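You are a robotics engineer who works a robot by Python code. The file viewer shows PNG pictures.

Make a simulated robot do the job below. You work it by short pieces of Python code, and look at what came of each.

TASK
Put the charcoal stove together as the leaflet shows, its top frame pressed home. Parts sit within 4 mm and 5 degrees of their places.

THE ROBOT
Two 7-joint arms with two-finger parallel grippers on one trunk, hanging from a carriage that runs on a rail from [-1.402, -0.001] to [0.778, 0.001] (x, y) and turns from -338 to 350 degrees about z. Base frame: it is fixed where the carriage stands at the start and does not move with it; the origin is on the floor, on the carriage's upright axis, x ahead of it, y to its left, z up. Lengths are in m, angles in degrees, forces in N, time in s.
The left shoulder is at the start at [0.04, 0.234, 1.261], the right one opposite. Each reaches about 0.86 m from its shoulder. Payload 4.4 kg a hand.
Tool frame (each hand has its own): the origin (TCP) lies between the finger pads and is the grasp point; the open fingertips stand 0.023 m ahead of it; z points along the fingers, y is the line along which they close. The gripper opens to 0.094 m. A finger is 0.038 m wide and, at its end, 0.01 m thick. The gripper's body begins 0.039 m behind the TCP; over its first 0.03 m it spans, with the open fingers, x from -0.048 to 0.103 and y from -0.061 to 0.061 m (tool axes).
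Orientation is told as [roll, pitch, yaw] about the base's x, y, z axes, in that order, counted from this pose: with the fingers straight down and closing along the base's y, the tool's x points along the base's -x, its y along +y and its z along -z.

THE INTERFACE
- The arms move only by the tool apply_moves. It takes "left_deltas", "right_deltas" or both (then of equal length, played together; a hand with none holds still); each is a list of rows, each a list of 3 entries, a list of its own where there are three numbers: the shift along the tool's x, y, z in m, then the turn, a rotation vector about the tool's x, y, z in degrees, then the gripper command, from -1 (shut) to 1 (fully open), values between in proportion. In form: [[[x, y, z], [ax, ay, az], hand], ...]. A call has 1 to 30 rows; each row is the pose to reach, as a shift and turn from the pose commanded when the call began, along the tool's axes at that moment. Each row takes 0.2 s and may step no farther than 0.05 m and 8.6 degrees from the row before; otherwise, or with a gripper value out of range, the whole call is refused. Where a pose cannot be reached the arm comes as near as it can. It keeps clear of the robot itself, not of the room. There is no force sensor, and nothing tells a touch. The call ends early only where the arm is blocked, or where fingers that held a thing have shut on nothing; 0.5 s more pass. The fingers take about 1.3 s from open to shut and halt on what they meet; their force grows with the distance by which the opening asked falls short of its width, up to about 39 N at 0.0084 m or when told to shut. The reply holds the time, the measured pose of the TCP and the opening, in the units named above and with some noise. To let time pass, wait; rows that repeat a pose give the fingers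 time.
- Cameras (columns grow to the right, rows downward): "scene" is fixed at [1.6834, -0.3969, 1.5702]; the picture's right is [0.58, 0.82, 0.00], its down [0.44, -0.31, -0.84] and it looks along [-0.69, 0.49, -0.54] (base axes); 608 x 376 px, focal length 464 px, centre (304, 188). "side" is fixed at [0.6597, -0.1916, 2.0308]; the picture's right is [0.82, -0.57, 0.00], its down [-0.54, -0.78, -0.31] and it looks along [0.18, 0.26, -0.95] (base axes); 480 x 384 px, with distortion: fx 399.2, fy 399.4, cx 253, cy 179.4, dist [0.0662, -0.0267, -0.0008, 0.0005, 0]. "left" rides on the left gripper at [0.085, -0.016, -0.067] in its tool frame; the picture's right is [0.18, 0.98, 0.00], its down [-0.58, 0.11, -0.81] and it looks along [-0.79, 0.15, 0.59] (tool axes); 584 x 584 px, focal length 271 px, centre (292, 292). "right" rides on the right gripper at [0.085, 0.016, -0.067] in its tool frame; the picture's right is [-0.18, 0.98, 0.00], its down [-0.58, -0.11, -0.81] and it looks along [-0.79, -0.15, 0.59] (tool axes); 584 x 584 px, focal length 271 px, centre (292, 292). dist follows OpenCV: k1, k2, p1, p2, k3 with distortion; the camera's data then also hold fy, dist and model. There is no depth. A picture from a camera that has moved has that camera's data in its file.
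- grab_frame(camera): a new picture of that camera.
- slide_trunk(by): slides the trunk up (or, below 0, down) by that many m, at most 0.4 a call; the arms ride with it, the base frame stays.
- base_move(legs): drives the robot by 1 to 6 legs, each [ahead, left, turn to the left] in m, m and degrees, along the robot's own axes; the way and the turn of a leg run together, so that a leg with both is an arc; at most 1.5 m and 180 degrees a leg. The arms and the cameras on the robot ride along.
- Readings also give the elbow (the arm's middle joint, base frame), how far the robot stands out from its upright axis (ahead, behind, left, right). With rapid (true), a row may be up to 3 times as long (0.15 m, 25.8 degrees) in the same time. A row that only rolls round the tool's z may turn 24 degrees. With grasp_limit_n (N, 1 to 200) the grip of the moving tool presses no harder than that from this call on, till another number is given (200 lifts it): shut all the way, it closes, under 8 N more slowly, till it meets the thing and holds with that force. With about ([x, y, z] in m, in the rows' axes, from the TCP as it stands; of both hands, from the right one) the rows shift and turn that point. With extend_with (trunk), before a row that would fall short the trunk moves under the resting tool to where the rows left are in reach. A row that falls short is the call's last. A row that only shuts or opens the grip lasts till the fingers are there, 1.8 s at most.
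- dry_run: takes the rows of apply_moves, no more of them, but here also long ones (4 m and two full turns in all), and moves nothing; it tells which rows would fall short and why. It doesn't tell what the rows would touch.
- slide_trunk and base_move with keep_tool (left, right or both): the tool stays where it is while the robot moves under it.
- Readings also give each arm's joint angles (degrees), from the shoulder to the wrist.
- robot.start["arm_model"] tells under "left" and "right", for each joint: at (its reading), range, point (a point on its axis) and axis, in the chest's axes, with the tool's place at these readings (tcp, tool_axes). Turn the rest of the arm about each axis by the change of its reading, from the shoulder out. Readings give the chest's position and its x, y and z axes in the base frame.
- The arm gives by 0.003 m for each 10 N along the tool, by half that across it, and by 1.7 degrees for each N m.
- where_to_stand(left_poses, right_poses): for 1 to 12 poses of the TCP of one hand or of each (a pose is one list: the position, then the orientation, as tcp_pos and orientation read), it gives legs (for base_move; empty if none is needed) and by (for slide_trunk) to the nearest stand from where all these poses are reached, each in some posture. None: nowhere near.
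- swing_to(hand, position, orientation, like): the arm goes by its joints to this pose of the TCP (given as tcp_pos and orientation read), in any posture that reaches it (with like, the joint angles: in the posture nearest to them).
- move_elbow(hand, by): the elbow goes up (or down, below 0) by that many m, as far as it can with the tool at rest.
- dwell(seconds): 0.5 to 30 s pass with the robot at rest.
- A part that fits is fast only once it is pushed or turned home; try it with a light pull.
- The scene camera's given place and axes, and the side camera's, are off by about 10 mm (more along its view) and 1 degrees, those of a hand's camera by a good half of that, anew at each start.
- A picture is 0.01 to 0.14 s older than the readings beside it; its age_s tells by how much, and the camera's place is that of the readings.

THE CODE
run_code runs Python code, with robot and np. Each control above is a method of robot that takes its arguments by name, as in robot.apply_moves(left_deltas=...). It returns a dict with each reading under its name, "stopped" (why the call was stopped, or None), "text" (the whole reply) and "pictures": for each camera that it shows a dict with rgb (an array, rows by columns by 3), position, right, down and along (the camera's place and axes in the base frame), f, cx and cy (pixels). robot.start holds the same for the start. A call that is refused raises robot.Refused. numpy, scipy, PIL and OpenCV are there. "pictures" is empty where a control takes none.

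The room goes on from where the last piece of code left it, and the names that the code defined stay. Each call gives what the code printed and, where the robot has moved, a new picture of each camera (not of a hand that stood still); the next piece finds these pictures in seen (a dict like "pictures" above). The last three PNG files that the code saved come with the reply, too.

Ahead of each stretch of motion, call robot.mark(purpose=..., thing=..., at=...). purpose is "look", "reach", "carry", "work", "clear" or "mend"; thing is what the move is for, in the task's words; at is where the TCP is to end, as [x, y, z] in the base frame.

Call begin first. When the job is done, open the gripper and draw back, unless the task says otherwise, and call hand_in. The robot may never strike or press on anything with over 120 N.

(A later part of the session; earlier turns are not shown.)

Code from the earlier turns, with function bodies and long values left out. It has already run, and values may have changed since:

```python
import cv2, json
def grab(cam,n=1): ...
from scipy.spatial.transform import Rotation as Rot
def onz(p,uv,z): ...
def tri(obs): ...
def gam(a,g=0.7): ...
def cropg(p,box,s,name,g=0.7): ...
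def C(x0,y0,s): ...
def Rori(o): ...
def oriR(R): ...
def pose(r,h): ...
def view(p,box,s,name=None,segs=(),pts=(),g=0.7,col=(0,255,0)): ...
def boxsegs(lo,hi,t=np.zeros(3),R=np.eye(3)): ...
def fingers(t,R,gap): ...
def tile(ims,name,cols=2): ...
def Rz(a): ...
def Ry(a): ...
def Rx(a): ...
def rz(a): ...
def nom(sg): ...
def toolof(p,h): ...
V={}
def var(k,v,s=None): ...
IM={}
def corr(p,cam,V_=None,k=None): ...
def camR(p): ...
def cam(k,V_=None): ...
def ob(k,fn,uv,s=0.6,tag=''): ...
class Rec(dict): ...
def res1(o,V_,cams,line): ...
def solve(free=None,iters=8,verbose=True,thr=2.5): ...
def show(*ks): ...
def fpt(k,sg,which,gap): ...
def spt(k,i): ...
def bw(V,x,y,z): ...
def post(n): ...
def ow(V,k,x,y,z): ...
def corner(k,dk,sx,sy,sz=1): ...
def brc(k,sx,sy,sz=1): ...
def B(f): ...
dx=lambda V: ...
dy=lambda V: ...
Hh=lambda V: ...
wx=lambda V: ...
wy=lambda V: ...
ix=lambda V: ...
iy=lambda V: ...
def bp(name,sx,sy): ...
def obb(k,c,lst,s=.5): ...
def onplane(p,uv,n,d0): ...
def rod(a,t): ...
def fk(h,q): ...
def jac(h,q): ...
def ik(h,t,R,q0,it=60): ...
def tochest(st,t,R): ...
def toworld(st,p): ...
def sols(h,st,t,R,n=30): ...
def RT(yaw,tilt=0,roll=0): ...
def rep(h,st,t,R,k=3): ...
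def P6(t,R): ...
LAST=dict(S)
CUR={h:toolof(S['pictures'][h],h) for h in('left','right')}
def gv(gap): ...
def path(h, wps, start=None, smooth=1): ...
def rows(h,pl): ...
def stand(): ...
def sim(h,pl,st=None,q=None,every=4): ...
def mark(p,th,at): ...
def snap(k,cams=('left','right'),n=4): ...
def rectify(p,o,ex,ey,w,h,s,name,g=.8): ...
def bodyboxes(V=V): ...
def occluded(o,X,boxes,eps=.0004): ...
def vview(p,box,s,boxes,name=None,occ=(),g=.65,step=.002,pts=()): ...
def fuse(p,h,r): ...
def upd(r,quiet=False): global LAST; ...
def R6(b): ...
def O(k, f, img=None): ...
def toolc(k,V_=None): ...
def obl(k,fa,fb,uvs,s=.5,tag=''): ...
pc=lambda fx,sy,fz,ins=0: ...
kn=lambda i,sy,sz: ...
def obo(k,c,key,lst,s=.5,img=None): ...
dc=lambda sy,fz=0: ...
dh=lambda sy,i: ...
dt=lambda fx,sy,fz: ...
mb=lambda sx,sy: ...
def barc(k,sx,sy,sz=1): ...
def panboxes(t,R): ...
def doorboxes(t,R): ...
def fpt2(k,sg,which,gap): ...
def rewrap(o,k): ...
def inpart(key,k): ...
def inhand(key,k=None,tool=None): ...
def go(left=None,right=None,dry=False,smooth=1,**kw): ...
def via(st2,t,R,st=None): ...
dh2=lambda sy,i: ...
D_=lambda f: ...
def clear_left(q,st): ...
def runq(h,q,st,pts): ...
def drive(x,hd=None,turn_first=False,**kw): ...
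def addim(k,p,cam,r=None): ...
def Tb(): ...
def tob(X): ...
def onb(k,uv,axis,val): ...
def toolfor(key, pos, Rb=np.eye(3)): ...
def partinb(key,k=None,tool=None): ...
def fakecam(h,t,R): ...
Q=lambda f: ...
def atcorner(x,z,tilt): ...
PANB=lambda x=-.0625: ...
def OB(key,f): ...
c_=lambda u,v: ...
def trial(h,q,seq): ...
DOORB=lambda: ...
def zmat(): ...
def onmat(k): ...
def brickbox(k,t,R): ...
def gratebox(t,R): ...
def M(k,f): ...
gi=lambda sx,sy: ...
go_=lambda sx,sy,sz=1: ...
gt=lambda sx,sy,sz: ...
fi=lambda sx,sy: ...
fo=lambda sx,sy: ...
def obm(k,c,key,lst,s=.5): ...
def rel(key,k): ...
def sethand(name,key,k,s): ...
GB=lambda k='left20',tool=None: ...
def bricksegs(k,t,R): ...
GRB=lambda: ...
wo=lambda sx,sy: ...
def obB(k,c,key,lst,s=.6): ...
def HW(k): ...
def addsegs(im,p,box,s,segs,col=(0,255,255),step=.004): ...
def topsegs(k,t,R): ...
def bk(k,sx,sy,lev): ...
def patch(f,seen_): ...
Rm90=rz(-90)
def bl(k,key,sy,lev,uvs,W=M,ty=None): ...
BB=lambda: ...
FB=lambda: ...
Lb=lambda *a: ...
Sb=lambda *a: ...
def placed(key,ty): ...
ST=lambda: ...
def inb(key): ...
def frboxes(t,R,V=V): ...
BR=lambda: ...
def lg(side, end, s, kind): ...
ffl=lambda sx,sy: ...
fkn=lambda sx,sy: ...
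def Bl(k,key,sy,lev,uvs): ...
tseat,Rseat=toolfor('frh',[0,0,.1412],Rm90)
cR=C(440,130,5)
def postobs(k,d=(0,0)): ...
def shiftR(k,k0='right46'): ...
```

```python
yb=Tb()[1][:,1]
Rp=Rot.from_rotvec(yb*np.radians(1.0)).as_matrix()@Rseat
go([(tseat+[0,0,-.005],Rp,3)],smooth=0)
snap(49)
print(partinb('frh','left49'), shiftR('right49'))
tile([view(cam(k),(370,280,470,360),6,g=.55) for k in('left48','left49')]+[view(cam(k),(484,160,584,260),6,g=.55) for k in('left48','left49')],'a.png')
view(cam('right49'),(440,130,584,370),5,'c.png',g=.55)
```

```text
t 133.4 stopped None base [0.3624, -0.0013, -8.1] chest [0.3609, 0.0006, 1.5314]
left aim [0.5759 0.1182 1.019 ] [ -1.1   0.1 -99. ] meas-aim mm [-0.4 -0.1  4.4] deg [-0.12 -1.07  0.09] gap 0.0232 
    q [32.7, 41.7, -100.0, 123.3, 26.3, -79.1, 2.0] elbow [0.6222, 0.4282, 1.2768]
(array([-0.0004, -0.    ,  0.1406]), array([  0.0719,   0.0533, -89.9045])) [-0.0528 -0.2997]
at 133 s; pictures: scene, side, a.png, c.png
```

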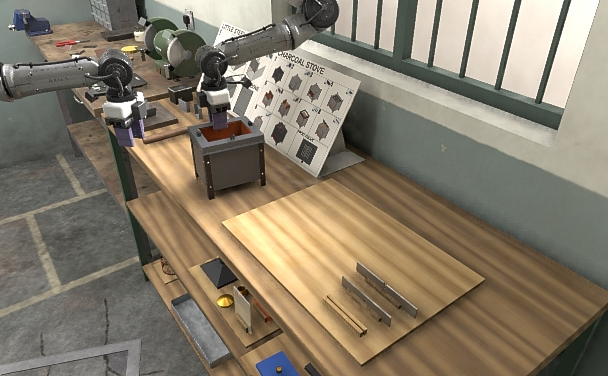

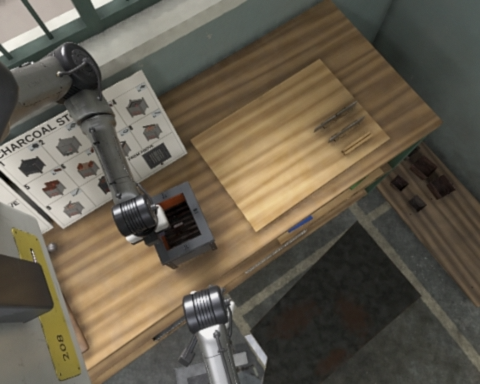

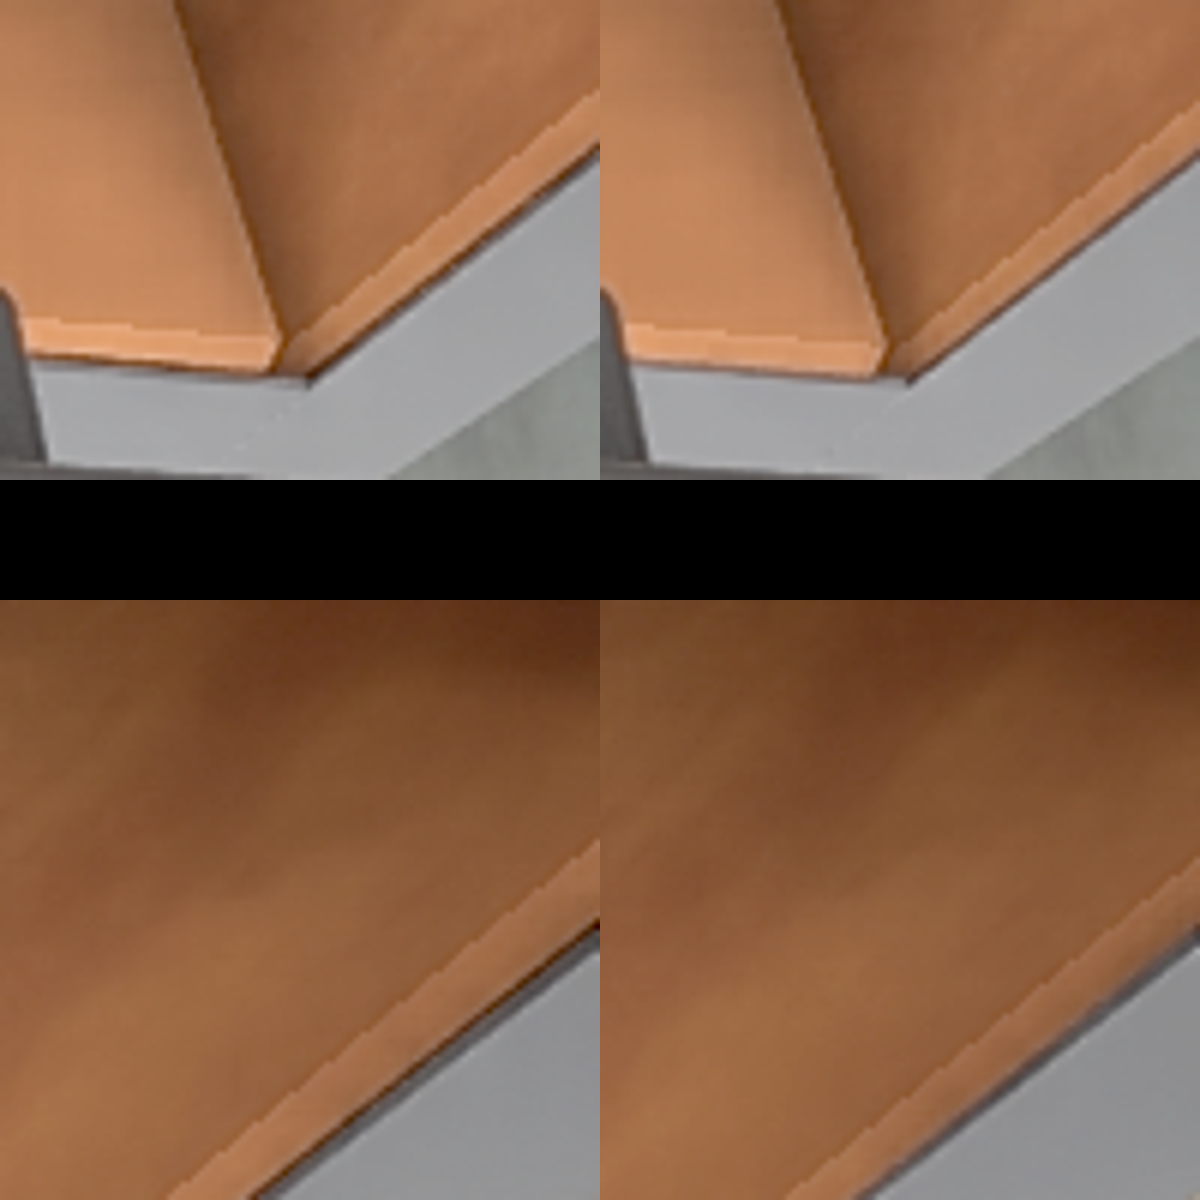

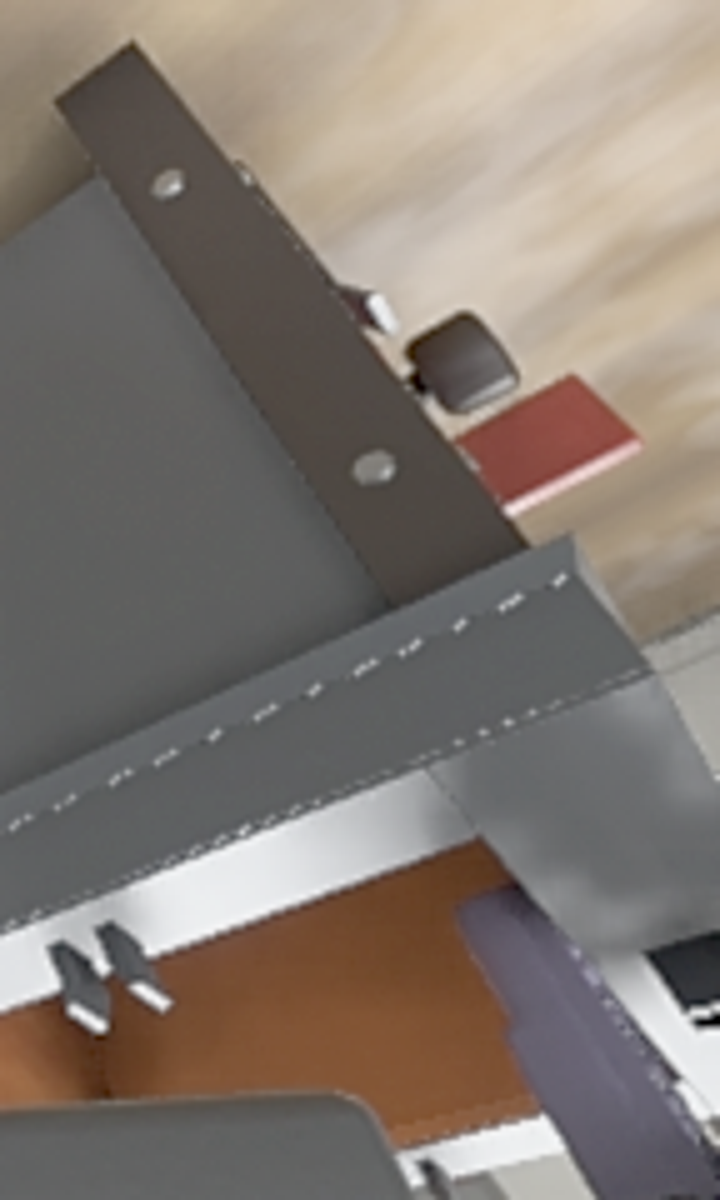

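```python
Rp=Rot.from_rotvec(yb*np.radians(1.5)).as_matrix()@Rseat
go([(tseat+[0,0,-.011],Rp,2)],smooth=0)
snap(50)
def frR(k,k0='right49'):
    g=lambda k:cv2.GaussianBlur(cv2.cvtColor(IM[k]['rgb'],cv2.COLOR_RGB2GRAY).astype(np.float32),(0,0),.7)
    o=[]
    for (x0,y0,x1,y1) in[(515,228,565,256),(442,308,482,342)]:
        w=np.eye(2,3,dtype=np.float32); w[:,2]=(x0,y0)
        try: cv2.findTransformECC(g(k0)[y0:y1,x0:x1],g(k),w,cv2.MOTION_TRANSLATION,(3,100,1e-6),None,1); o.append((w[:,2]-(x0,y0)-shiftR(k,k0)).round(2))
        except Exception as e: o.append(None)
    return o
for n in(48,49,50): print(n,partinb('frh','left%d'%n),frR('right%d'%n))
tile([view(cam(k),(370,280,470,360),6,g=.55) for k in('left49','left50')]+[view(cam(k),(484,160,584,260),6,g=.55) for k in('left49','left50')],'a.png')
view(cam('right50'),(440,130,584,370),5,'c.png',g=.55)
```

```text
t 133.9 stopped None base [0.3624, -0.0012, -8.1] chest [0.3613, 0.0012, 1.5318]
left aim [0.5759 0.1182 1.013 ] [ -1.6   0.1 -99. ] meas-aim mm [-0.4 -0.5 10. ] deg [-0.08 -0.9   0.02] gap 0.0233 
    q [32.7, 41.5, -99.8, 123.0, 27.2, -79.0, 1.6] elbow [0.6228, 0.4291, 1.2752]
48 (array([0.0002, 0.0002, 0.1425]), array([  0.3606,   0.0901, -89.7993])) [array([-0.38,  0.37]), array([-0.25,  1.26])]
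49 (array([-0.0004, -0.    ,  0.1406]), array([  0.0719,   0.0533, -89.9045])) [array([-0.,  0.]), array([-0.,  0.])]
50 (array([-0.0007, -0.0005,  0.1396]), array([ -0.6039,   0.0662, -89.9819])) [array([-0.09,  0.08]), array([-0.24,  0.23])]
at 134 s; pictures: scene, side, a.png, c.png
```

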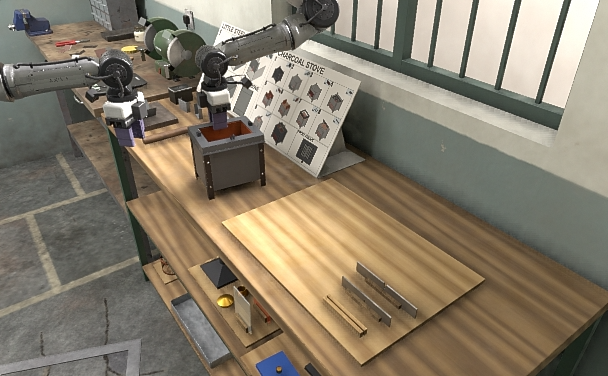

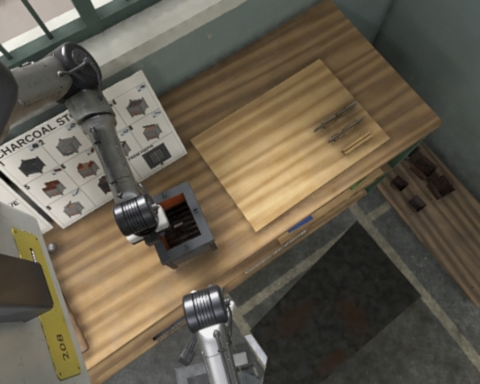

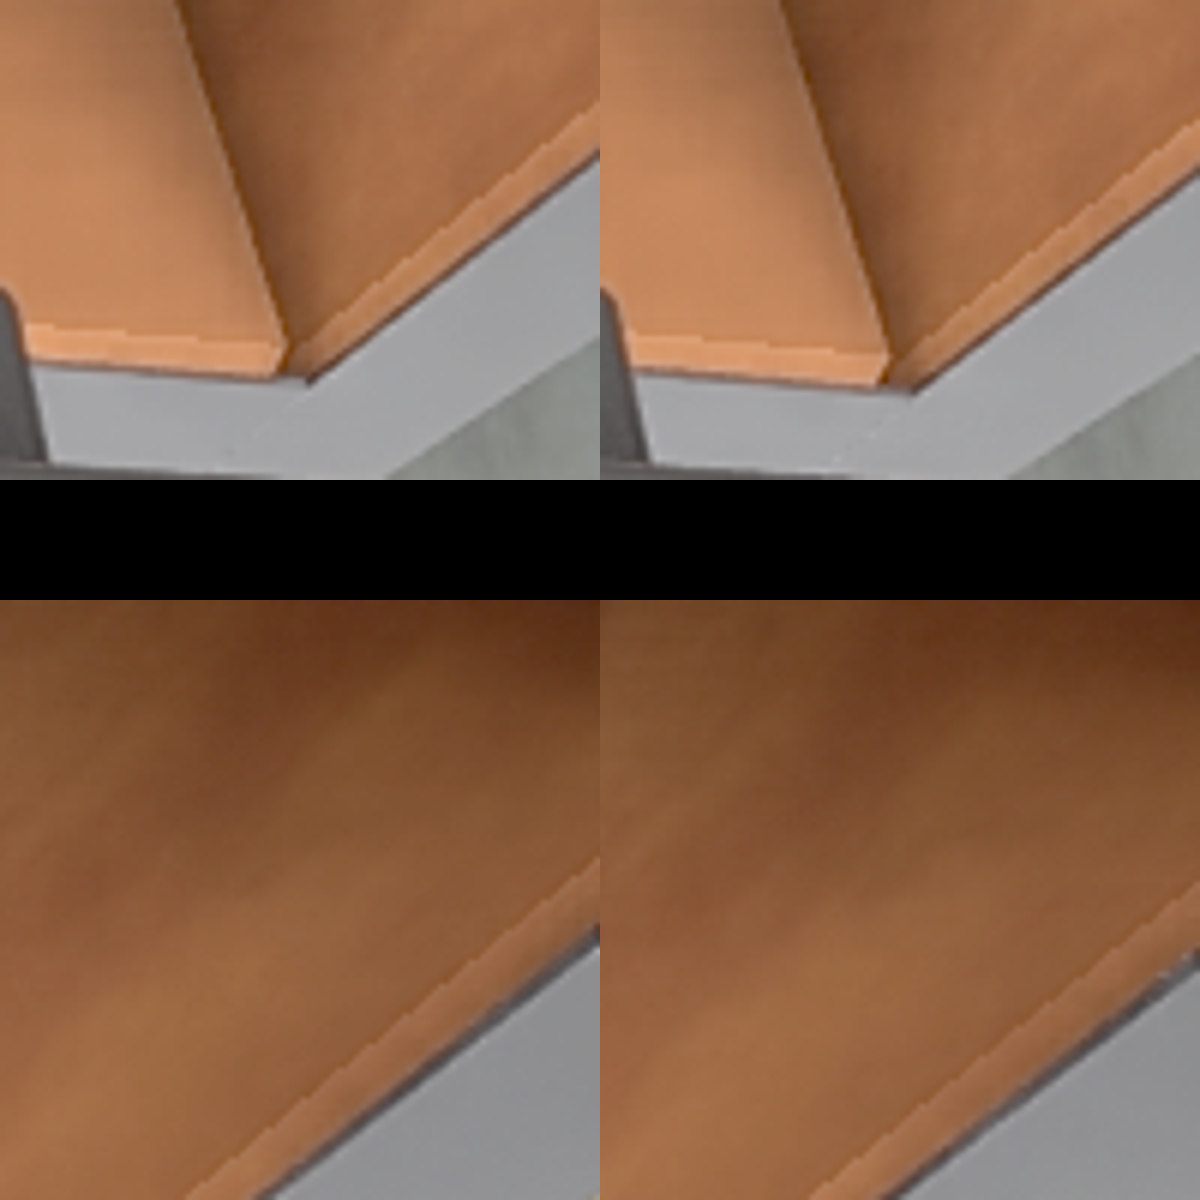

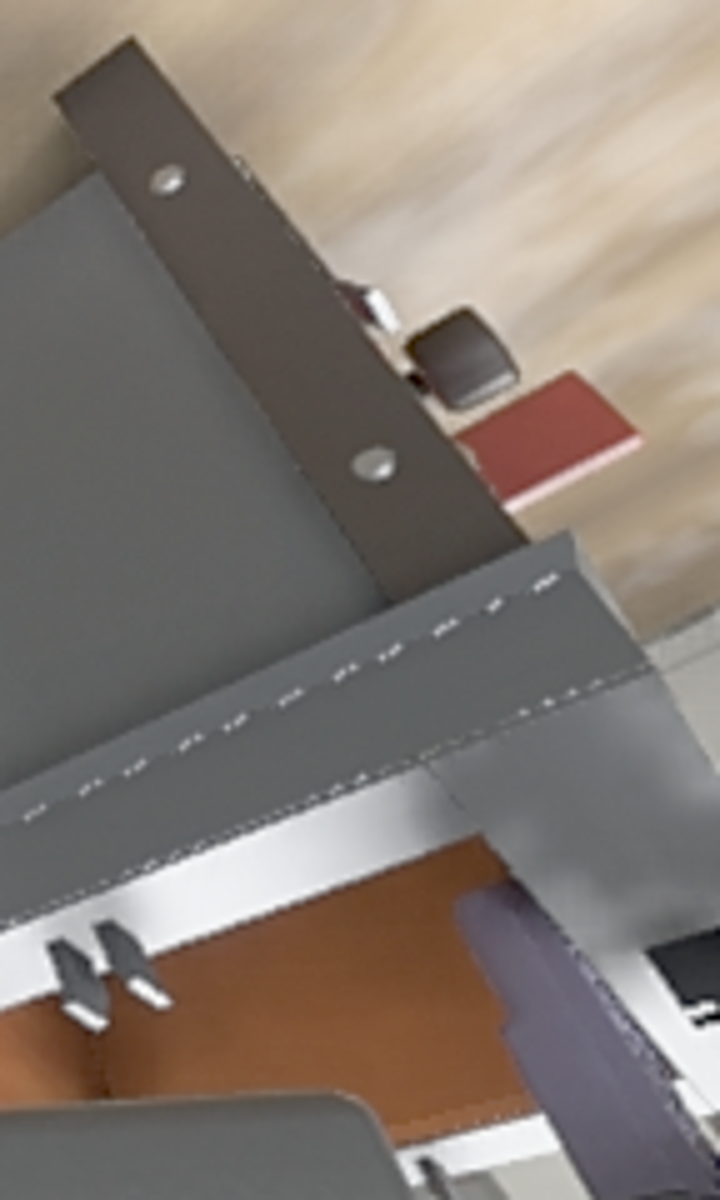

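```python
Rn=Rot.from_rotvec(yb*np.radians(0.3)).as_matrix()@Rseat
mark('work','top frame',tseat+[0,0,.002])
go([(tseat+[0,0,-.001],Rn,1),(tseat+[0,0,.002],Rn,2)],smooth=0)
snap(51)
for n in(49,50,51): print(n,partinb('frh','left%d'%n),frR('right%d'%n),shiftR('right%d'%n))
tile([view(cam(k),(370,280,470,360),6,g=.55) for k in('left50','left51')]+[view(cam(k),(484,160,584,260),6,g=.55) for k in('left50','left51')],'a.png')
view(cam('right51'),(440,130,584,370),5,'c.png',g=.55)
```

```text
t 134.9 stopped None base [0.3624, -0.0013, -8.1] chest [0.3616, 0.0004, 1.5318]
left aim [0.5759 0.1182 1.026 ] [ -0.4   0.1 -99. ] meas-aim mm [-0.5 -0.1 -2.9] deg [ 0.01 -0.09  0.17] gap 0.0232 
    q [32.6, 41.7, -99.8, 123.3, 26.7, -79.1, 1.7] elbow [0.6213, 0.4317, 1.2745]
49 (array([-0.0004, -0.    ,  0.1406]), array([  0.0719,   0.0533, -89.9045])) [array([-0.,  0.]), array([-0.,  0.])] [-0.0528 -0.2997]
50 (array([-0.0007, -0.0005,  0.1396]), array([ -0.6039,   0.0662, -89.9819])) [array([-0.09,  0.08]), array([-0.24,  0.23])] [-0.1214 -1.0212]
51 (array([-0.0006, -0.    ,  0.14  ]), array([ -0.2149,   0.0222, -89.8341])) [array([-0.35,  0.06]), array([ 0.08, -0.35])] [-0.4281 -0.2053]
at 135 s; pictures: scene, side, a.png, c.png
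```

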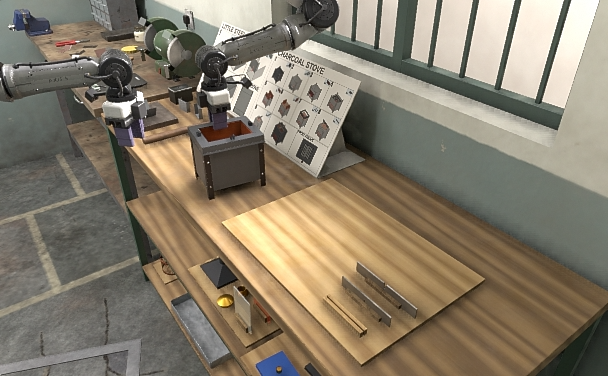

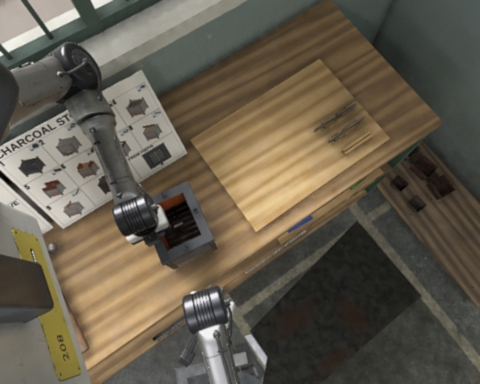

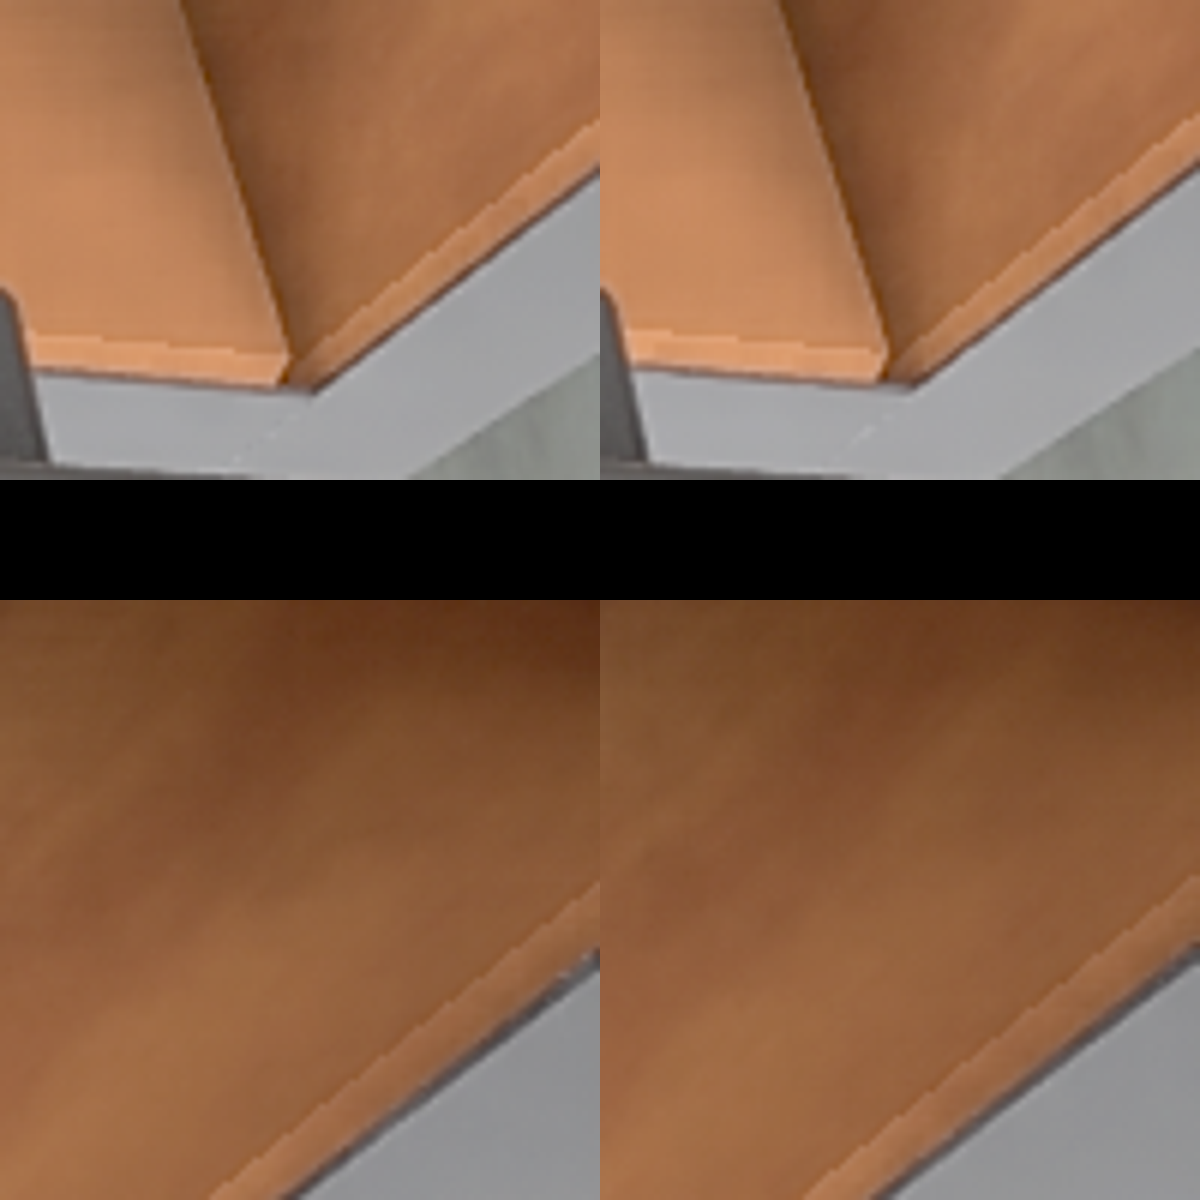

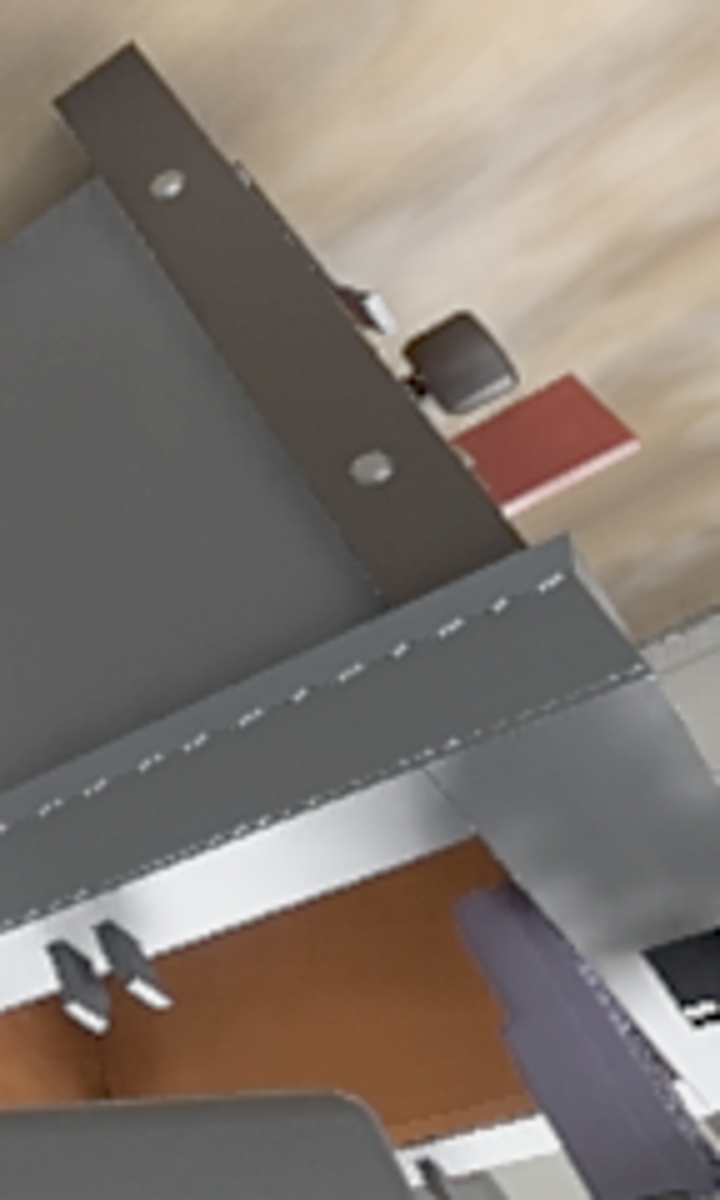

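```python
g1=onmat('bar1')[0]+[0,0,.026+.023-.0115]; g2=onmat('bar2')[0]+[0,0,.026+.023-.0115]; print(g1,g2)
for st in [(.72,-8,1.531),(.75,-8,1.531),(.775,-8,1.531),(.775,0,1.531),(.75,0,1.531),(.775,-8,1.49),(.75,-8,1.49)]:
    print(st)
    for h,g,yw in(('left',g1,.7),('right',g2,.8)):
        q=np.array(LAST[h+'_joint angles'],float) if h=='right' else np.array([40.7, 40.0, -66.4, 80.8, 55.7, -73.9, 46.3])
        for dz in(.15,.08,0):
            q,ok=ik(h,*tochest(st,g+[0,0,dz],RT(yw)),q)
            if dz!=.08: print('  ',h,dz,ok,q.round(0),toworld(st,fk(h,q)[2][3]).round(2))
```

```text
[1.2251 0.1508 0.8958] [1.2257 0.096  0.8958]
(0.72, -8, 1.531)
   left 0.15 True [ 40.  37. -68.  89.  51. -78.  57.] [1.03 0.4  1.29]
   left 0 True [ 34.  24. -71.  57.  49. -59.  45.] [1.02 0.32 1.24]
   right 0.15 True [ 44. -20. -64.  39.  32. -79.  45.] [ 1.   -0.12  1.3 ]
   right 0 False [ 42. -23. -90.  17.  54. -48.  43.] [ 0.97 -0.1   1.29]
(0.75, -8, 1.531)
   left 0.15 True [ 37.  39. -69.  95.  50. -78.  61.] [1.05 0.41 1.29]
   left 0 True [ 32.  27. -72.  64.  46. -60.  50.] [1.03 0.34 1.24]
   right 0.15 True [ 40. -16. -65.  51.  30. -84.  50.] [ 1.01 -0.14  1.27]
   right 0 False [ 41. -23. -90.  18.  52. -50.  45.] [ 1.   -0.09  1.28]
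(0.775, -8, 1.531)
   left 0.15 True [ 36.  41. -70.  99.  48. -79.  64.] [1.06 0.42 1.29]
   left 0 True [ 30.  29. -73.  70.  44. -60.  54.] [1.05 0.36 1.24]
   right 0.15 True [ 37. -13. -66.  58.  29. -87.  53.] [ 1.02 -0.16  1.25]
   right 0 False [ 39. -23. -90.  19.  50. -51.  47.] [ 1.01 -0.09  1.27]
(0.775, 0, 1.531)
   left 0.15 True [ 40.  32. -72.  93.  48. -81.  58.] [1.03 0.41 1.28]
   left 0 True [ 34.  20. -75.  62.  44. -61.  48.] [1.02 0.34 1.23]
   right 0.15 True [ 36.  -5. -63.  67.  30. -89.  58.] [ 1.04 -0.17  1.24]
   right 0 False [ 38. -22. -66.  14.  33. -54.  44.] [ 1.03 -0.07  1.27]
(0.75, 0, 1.531)
   left 0.15 True [ 41.  30. -71.  88.  49. -80.  55.] [1.02 0.4  1.28]
   left 0 True [ 36.  18. -74.  56.  46. -60.  44.] [1.01 0.32 1.24]
   right 0.15 True [ 39.  -7. -63.  61.  31. -87.  55.] [ 1.03 -0.16  1.25]
   right 0 False [ 41. -23. -80.   2.  50. -49.  39.] [ 1.01 -0.06  1.29]
(0.775, -8, 1.49)
   left 0.15 True [ 38.  43. -68. 105.  51. -84.  66.] [1.07 0.43 1.26]
   left 0 True [ 31.  33. -72.  80.  44. -66.  57.] [1.05 0.38 1.21]
   right 0.15 True [ 39. -12. -65.  66.  30. -93.  55.] [ 1.03 -0.17  1.22]
   right 0 False [ 42. -23. -90.  23.  51. -58.  48.] [ 1.03 -0.1   1.24]
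(0.75, -8, 1.49)
   left 0.15 True [ 40.  41. -68. 100.  52. -83.  63.] [1.05 0.42 1.27]
   left 0 True [ 33.  31. -71.  75.  46. -65.  54.] [1.04 0.37 1.21]
   right 0.15 True [ 41. -14. -65.  59.  31. -91.  52.] [ 1.02 -0.15  1.23]
   right 0 False [ 44. -23. -90.  21.  53. -56.  46.] [ 1.01 -0.1   1.25]
at 135 s; pictures: none, as the robot has not moved
```

```python
g2=onmat('bar2')[0]+onmat('bar2')[1]@np.array([-.028,0,.026+.023-.0115])
for st in [(.77,-8,1.531),(.77,0,1.531),(.77,5,1.531),(.77,10,1.531),(.74,10,1.531),(.77,0,1.50)]:
    print(st)
    for h,g,yw,ti in(('left',g1,.7,0),('right',g2,.8,0),('right',g2,.8,6)):
        q=np.array([37,-13,-66,58,29,-87,53],float) if h=='right' else np.array([40.7, 40.0, -66.4, 80.8, 55.7, -73.9, 46.3])
        for dz in(.15,.08,.04,0):
            q,ok=ik(h,*tochest(st,g+[0,0,dz],RT(yw,ti)),q)
            if dz==0 or(dz==.15 and h=='left'): print('  ',h,ti,dz,ok,q.round(0),toworld(st,fk(h,q)[2][3]).round(2))
print(robot.where_to_stand(left_poses=[[*map(float,g1),0,0,.7]],right_poses=[[*map(float,g2),0,0,.8]])['text'])
p=grab('scene',6); view(p,(310,245,430,345),9,'a.png')
```

```text
(0.77, -8, 1.531)
   left 0 0.15 True [ 36.  41. -69.  98.  48. -79.  63.] [1.06 0.42 1.29]
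   left 0 0 True [ 30.  29. -73.  69.  44. -60.  53.] [1.04 0.35 1.24]
   right 0 0 False [ 38. -23. -90.  21.  48. -53.  49.] [ 1.   -0.09  1.27]
   right 6 0 False [ 37. -23. -90.  21.  41. -50.  54.] [ 1.   -0.09  1.26]
(0.77, 0, 1.531)
   left 0 0.15 True [ 40.  32. -72.  92.  48. -81.  58.] [1.03 0.4  1.28]
   left 0 0 True [ 34.  20. -75.  61.  45. -61.  47.] [1.02 0.33 1.24]
   right 0 0 True [ 33. -17. -65.  27.  27. -60.  49.] [ 1.01 -0.1   1.25]
   right 6 0 True [ 31. -14. -69.  35.  22. -59.  55.] [ 1.01 -0.12  1.23]
(0.77, 5, 1.531)
   left 0 0.15 True [ 42.  26. -73.  88.  48. -81.  54.] [1.02 0.39 1.28]
   left 0 0 True [ 36.  14. -76.  56.  45. -61.  43.] [1.01 0.32 1.24]
   right 0 0 True [ 31. -10. -64.  38.  27. -64.  53.] [ 1.02 -0.12  1.23]
   right 6 0 True [ 30.  -7. -67.  44.  21. -62.  59.] [ 1.02 -0.14  1.22]
(0.77, 10, 1.531)
   left 0 0.15 True [ 44.  20. -75.  83.  48. -82.  51.] [1.   0.38 1.28]
   left 0 0 True [ 38.   8. -78.  49.  45. -60.  38.] [1.   0.3  1.24]
   right 0 0 True [ 29.  -3. -62.  46.  26. -66.  57.] [ 1.03 -0.14  1.21]
   right 6 0 True [ 28.  -2. -65.  50.  21. -64.  63.] [ 1.03 -0.15  1.21]
(0.74, 10, 1.531)
   left 0 0.15 True [ 46.  17. -74.  76.  49. -81.  47.] [0.99 0.36 1.28]
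   left 0 0 True [ 40.   2. -76.  37.  48. -58.  31.] [0.99 0.27 1.25]
   right 0 0 True [ 33.  -7. -60.  37.  29. -63.  52.] [ 1.02 -0.12  1.23]
   right 6 0 True [ 31.  -4. -63.  42.  23. -61.  58.] [ 1.01 -0.13  1.22]
(0.77, 0, 1.5)
   left 0 0.15 True [ 42.  33. -71.  96.  50. -84.  59.] [1.04 0.41 1.26]
   left 0 0 True [ 35.  23. -75.  69.  45. -65.  50.] [1.02 0.35 1.21]
   right 0 0 True [ 32. -11. -66.  43.  26. -69.  53.] [ 1.01 -0.13  1.2 ]
   right 6 0 True [ 31.  -9. -69.  48.  21. -67.  58.] [ 1.01 -0.15  1.19]
legs: [[0.4103, 0.0583, 0.0]]
by: -0.3
at 135 s; pictures: scene, side, a.png
```

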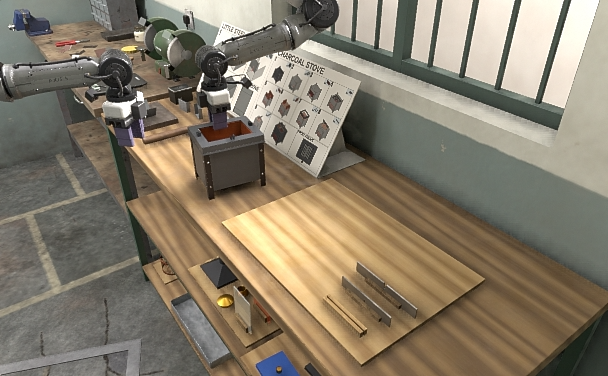

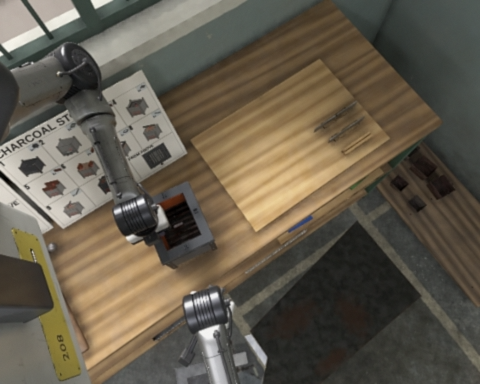

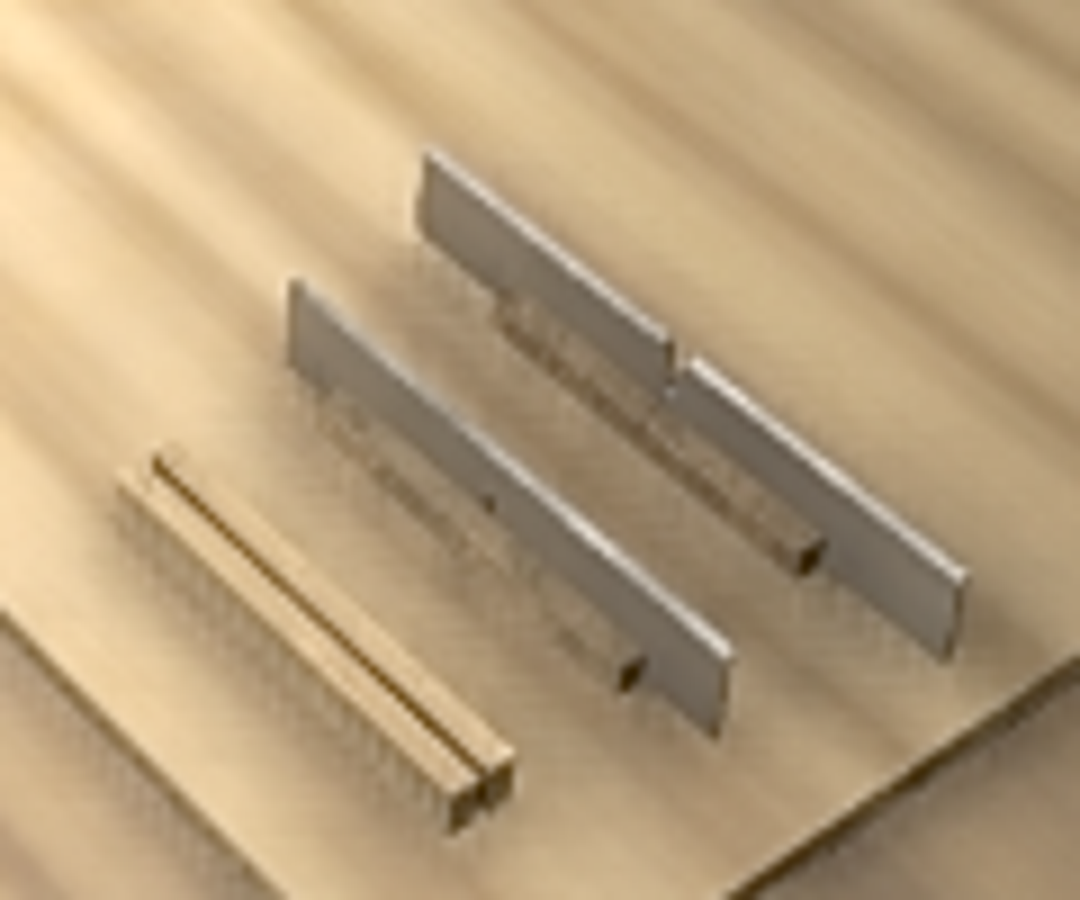

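```python
stB=(.765,6.,stand()[2])
tL,RL=via(stB,g1+[0,0,.11],RT(.7)); tR,RR=via(stB,np.array([1.19,-.06,1.0]),RT(.8)); print(tL,oriR(RL),tR,oriR(RR))
wl=[(tseat+[0,0,.02],None,1),(tseat+[0.005,0,.05],RT(-95),1),(tL+[-.03,0.01,.06],RT(-28),8,gv(.028)),(tL,RL,2)]
wr=[(tR,RR,12,gv(.028))]
go(wl,wr,dry=True)
```

```text
[0.8453 0.0342 1.0058] [  0.    0.  -13.4] [ 0.76   -0.1617  1.    ] [  0.    0.  -13.3]
left 13 max step 0.034 8.4
   left 3 True [0.625 0.104 1.073] [ 35.  42. -91. 127.  35. -85.  13.] [0.64 0.43 1.29]
   left 7 True [0.742 0.067 1.068] [ 37.  34. -77. 109.  44. -86.  31.] [0.66 0.38 1.28]
   left 11 True [0.838 0.037 1.021] [ 38.  23. -69.  83.  43. -81.  46.] [0.68 0.31 1.26]
   left 12 True [0.845 0.034 1.006] [ 37.  21. -69.  79.  43. -79.  48.] [0.67 0.3  1.25]
right 13 max step 0.014 4.5
   right 3 True [ 0.647 -0.139  1.042] [ 25.  31. -74. 113.  33. -90.  40.] [ 0.49 -0.43  1.23]
   right 7 True [ 0.7   -0.15   1.022] [ 25.  28. -67. 103.  34. -87.  49.] [ 0.5  -0.41  1.22]
   right 11 True [ 0.753 -0.16   1.002] [ 26.  23. -61.  91.  34. -85.  58.] [ 0.52 -0.38  1.22]
   right 12 True [ 0.76  -0.162  1.   ] [ 26.  22. -61.  89.  34. -85.  59.] [ 0.52 -0.38  1.22]
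every row is in reach
at 135 s; pictures: scene, side
```

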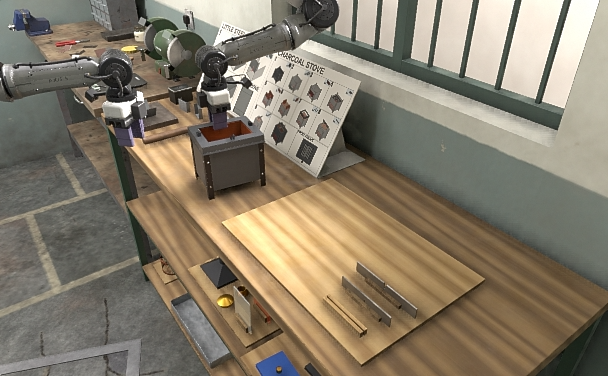

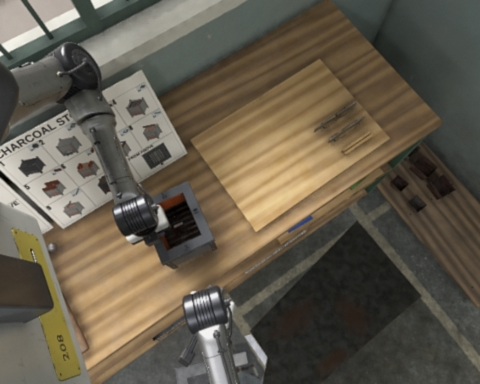

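```python
mark('clear','top frame',tseat+[0.005,0,.05])
go([(tseat+[0,0,-.0005],Rn,1),(None,None,1,gv(.042))],smooth=0)
snap(52); print(frR('right52'))
mark('reach','long bar',g1)
go(wl,wr)
snap(53,('scene','side'))
drive(.765,6.)
go([(g1+[0,0,.035],RT(.7),2)])
snap(54)
def barbox(i,t,R): b=V['bard']; return [(np.array([-b[i-1],-b[2],0]),np.array([b[i-1],b[2],b[3]]),t,R)]
vview(cam('left54'),(100,0,484,380),3,barbox(1,*onmat('bar1'))+barbox(2,*onmat('bar2')),'a.png',step=.004)
FRB=lambda:frboxes(bw(V,0,0,.1408),Tb()[1]@Rm90)
tile([view(cam('scene53'),(180,110,280,205),6),vview(cam('scene53'),(180,110,280,205),6,ST()+FRB(),step=.006)],'b.png')
```

```text
t 135.9 stopped None base [0.3624, -0.0013, -8.1] chest [0.3618, 0.0005, 1.532]
left aim [0.5759 0.1182 1.0235] [ -0.4   0.1 -99. ] meas-aim mm [ 1.2 -0.7 -1.2] deg [-0.02 -0.15  0.12] gap 0.0422 
    q [32.6, 41.7, -99.7, 123.1, 26.7, -78.9, 1.6] elbow [0.6213, 0.4317, 1.2745]
[array([ 0.02, -0.05]), array([ 0.09, -0.17])]
t 139.1 stopped None base [0.3624, -0.0013, -8.1] chest [0.3618, 0.0005, 1.5322]
left aim [0.8453 0.0342 1.0058] [  0.    0.  -13.4] meas-aim mm [-0.2  0.4  0.1] deg [ 0.31 -0.13  0.08] gap 0.028 
    q [37.4, 20.8, -68.9, 78.6, 42.7, -79.2, 47.8] elbow [0.673, 0.3021, 1.2536]
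right aim [ 0.76   -0.1617  1.    ] [  0.    0.  -13.3] meas-aim mm [ 0.9  0.7 -0.6] deg [-0.05  0.18 -0.06] gap 0.0285 
    q [25.7, 21.9, -59.7, 88.6, 33.3, -85.0, 57.8] elbow [0.5165, -0.3754, 1.2195]
left [1.2267 0.1504 1.0056] [ 0.28 -0.04  0.63] read [1.2263, 0.1512, 1.0062] gap 0.028 
    q [37.4, 20.8, -68.9, 78.6, 42.7, -79.2, 47.8] elbow [0.996, 0.3662, 1.2535]
right [ 1.1917 -0.0606  0.9989] [-0.07  0.22  0.79] read [1.1909, -0.0596, 0.9986] gap 0.0285 
    q [25.7, 22.0, -59.6, 88.7, 33.3, -85.0, 57.8] elbow [1.0082, -0.3264, 1.2178]
t 142.7 stopped None base [0.7658, 0.0003, 5.8] chest [0.765, 0.0006, 1.5322]
t 143.7 stopped None base [0.7658, 0.0003, 5.8] chest [0.765, 0.0004, 1.5322]
left aim [1.2251 0.1508 0.9308] [-0.   0.   0.7] meas-aim mm [-0.9  0.2  0.4] deg [ 0.3  -0.06 -0.05] gap 0.028 
    q [34.7, 15.2, -69.6, 62.8, 40.6, -68.7, 42.2] elbow [0.9891, 0.3322, 1.2342]
at 144 s; pictures: scene, right, left, side, a.png, b.png
```

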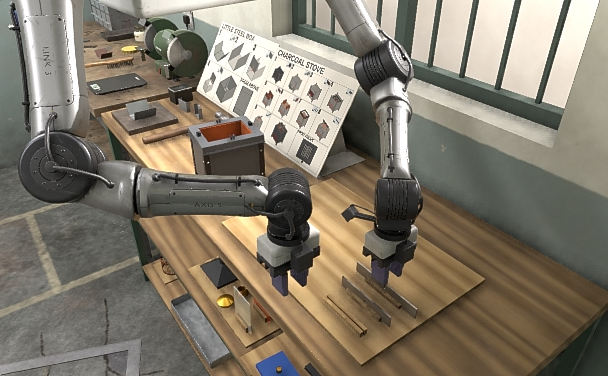

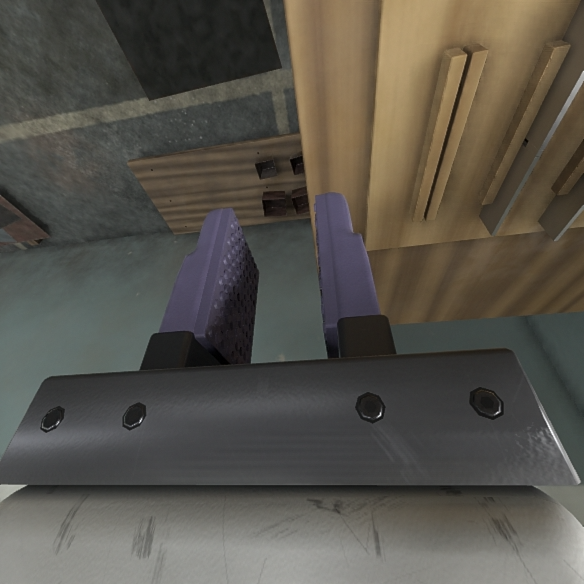

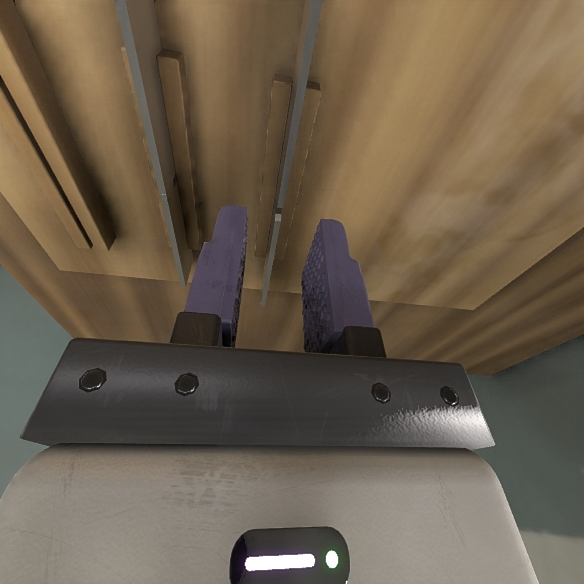

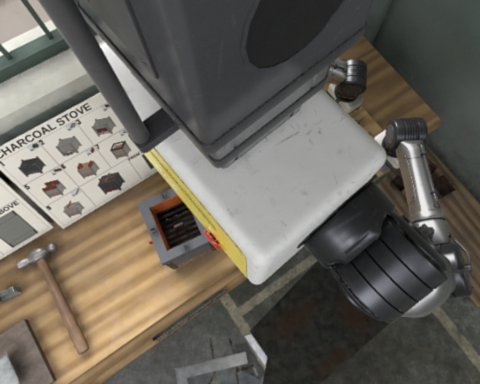

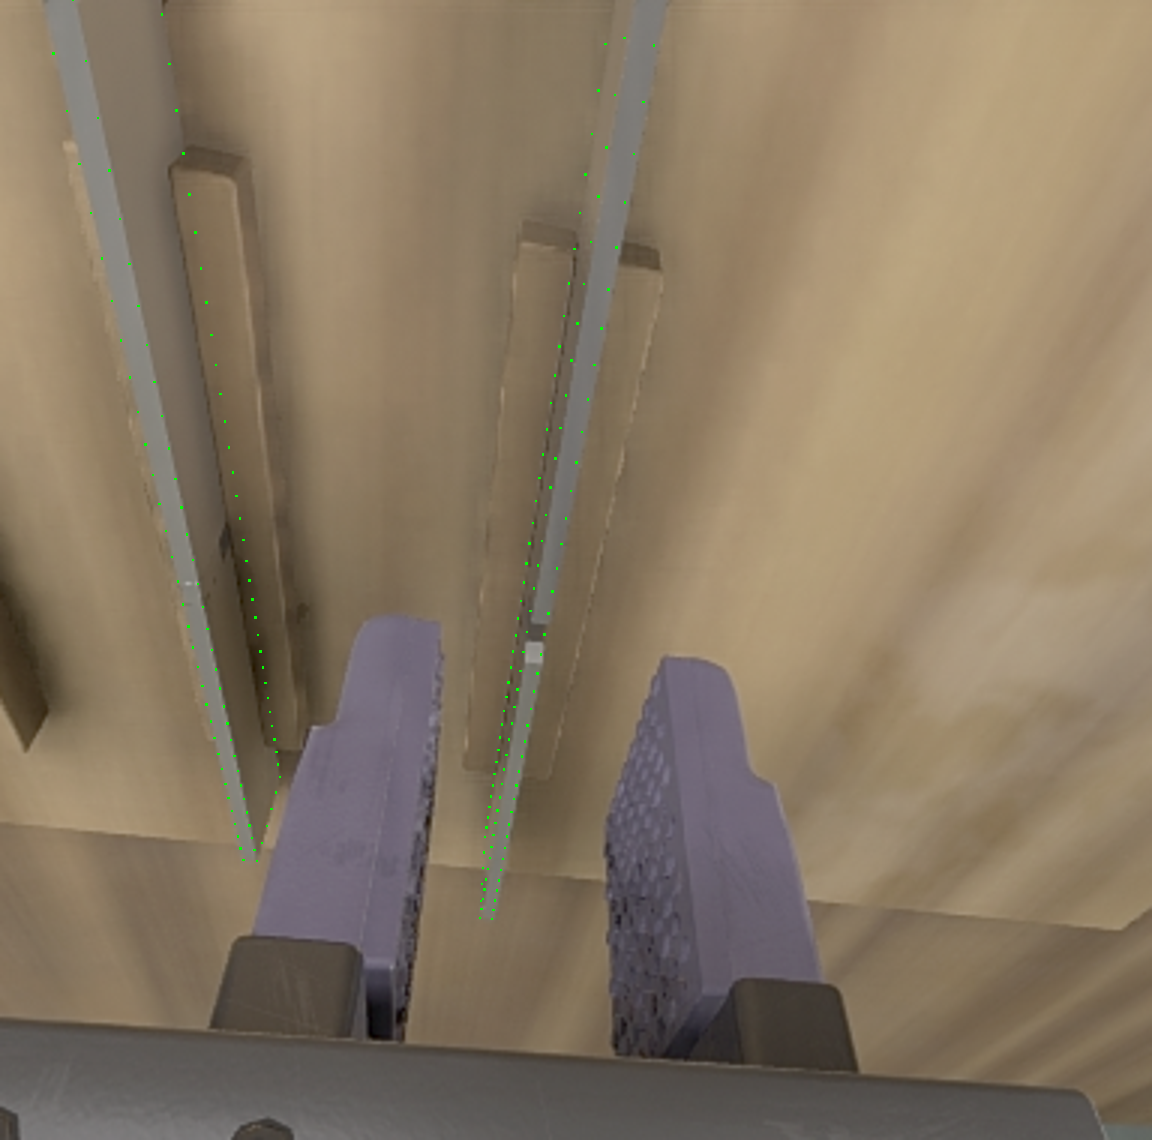

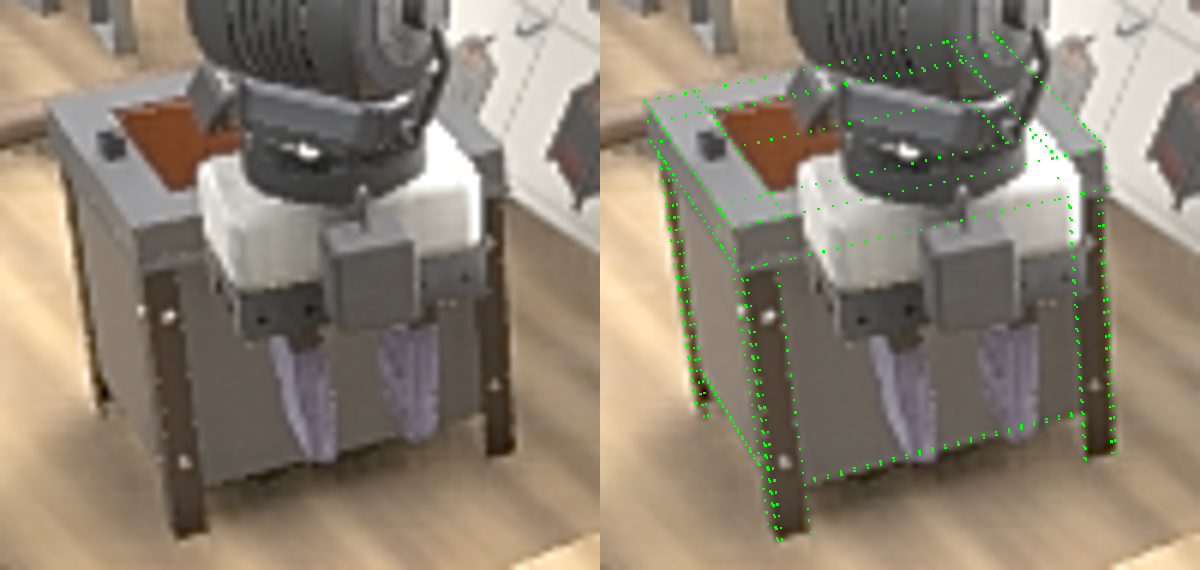

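```python
p=cam('left54')
tile([view(p,(250,190,310,250),9,g=.5),view(p,(240,270,300,330),9,g=.5),view(p,(150,160,210,220),9,g=.5),view(p,(160,240,220,300),9,g=.5)],'a.png')
view(cam('right54'),(464,30,584,250),5.5,'b.png',g=.5)
tile([view(p,(105,0,195,70),7,g=.5),view(p,(260,0,340,110),7,g=.5)],'c.png')
```

```text
at 144 s; pictures: a.png, b.png, c.png
```

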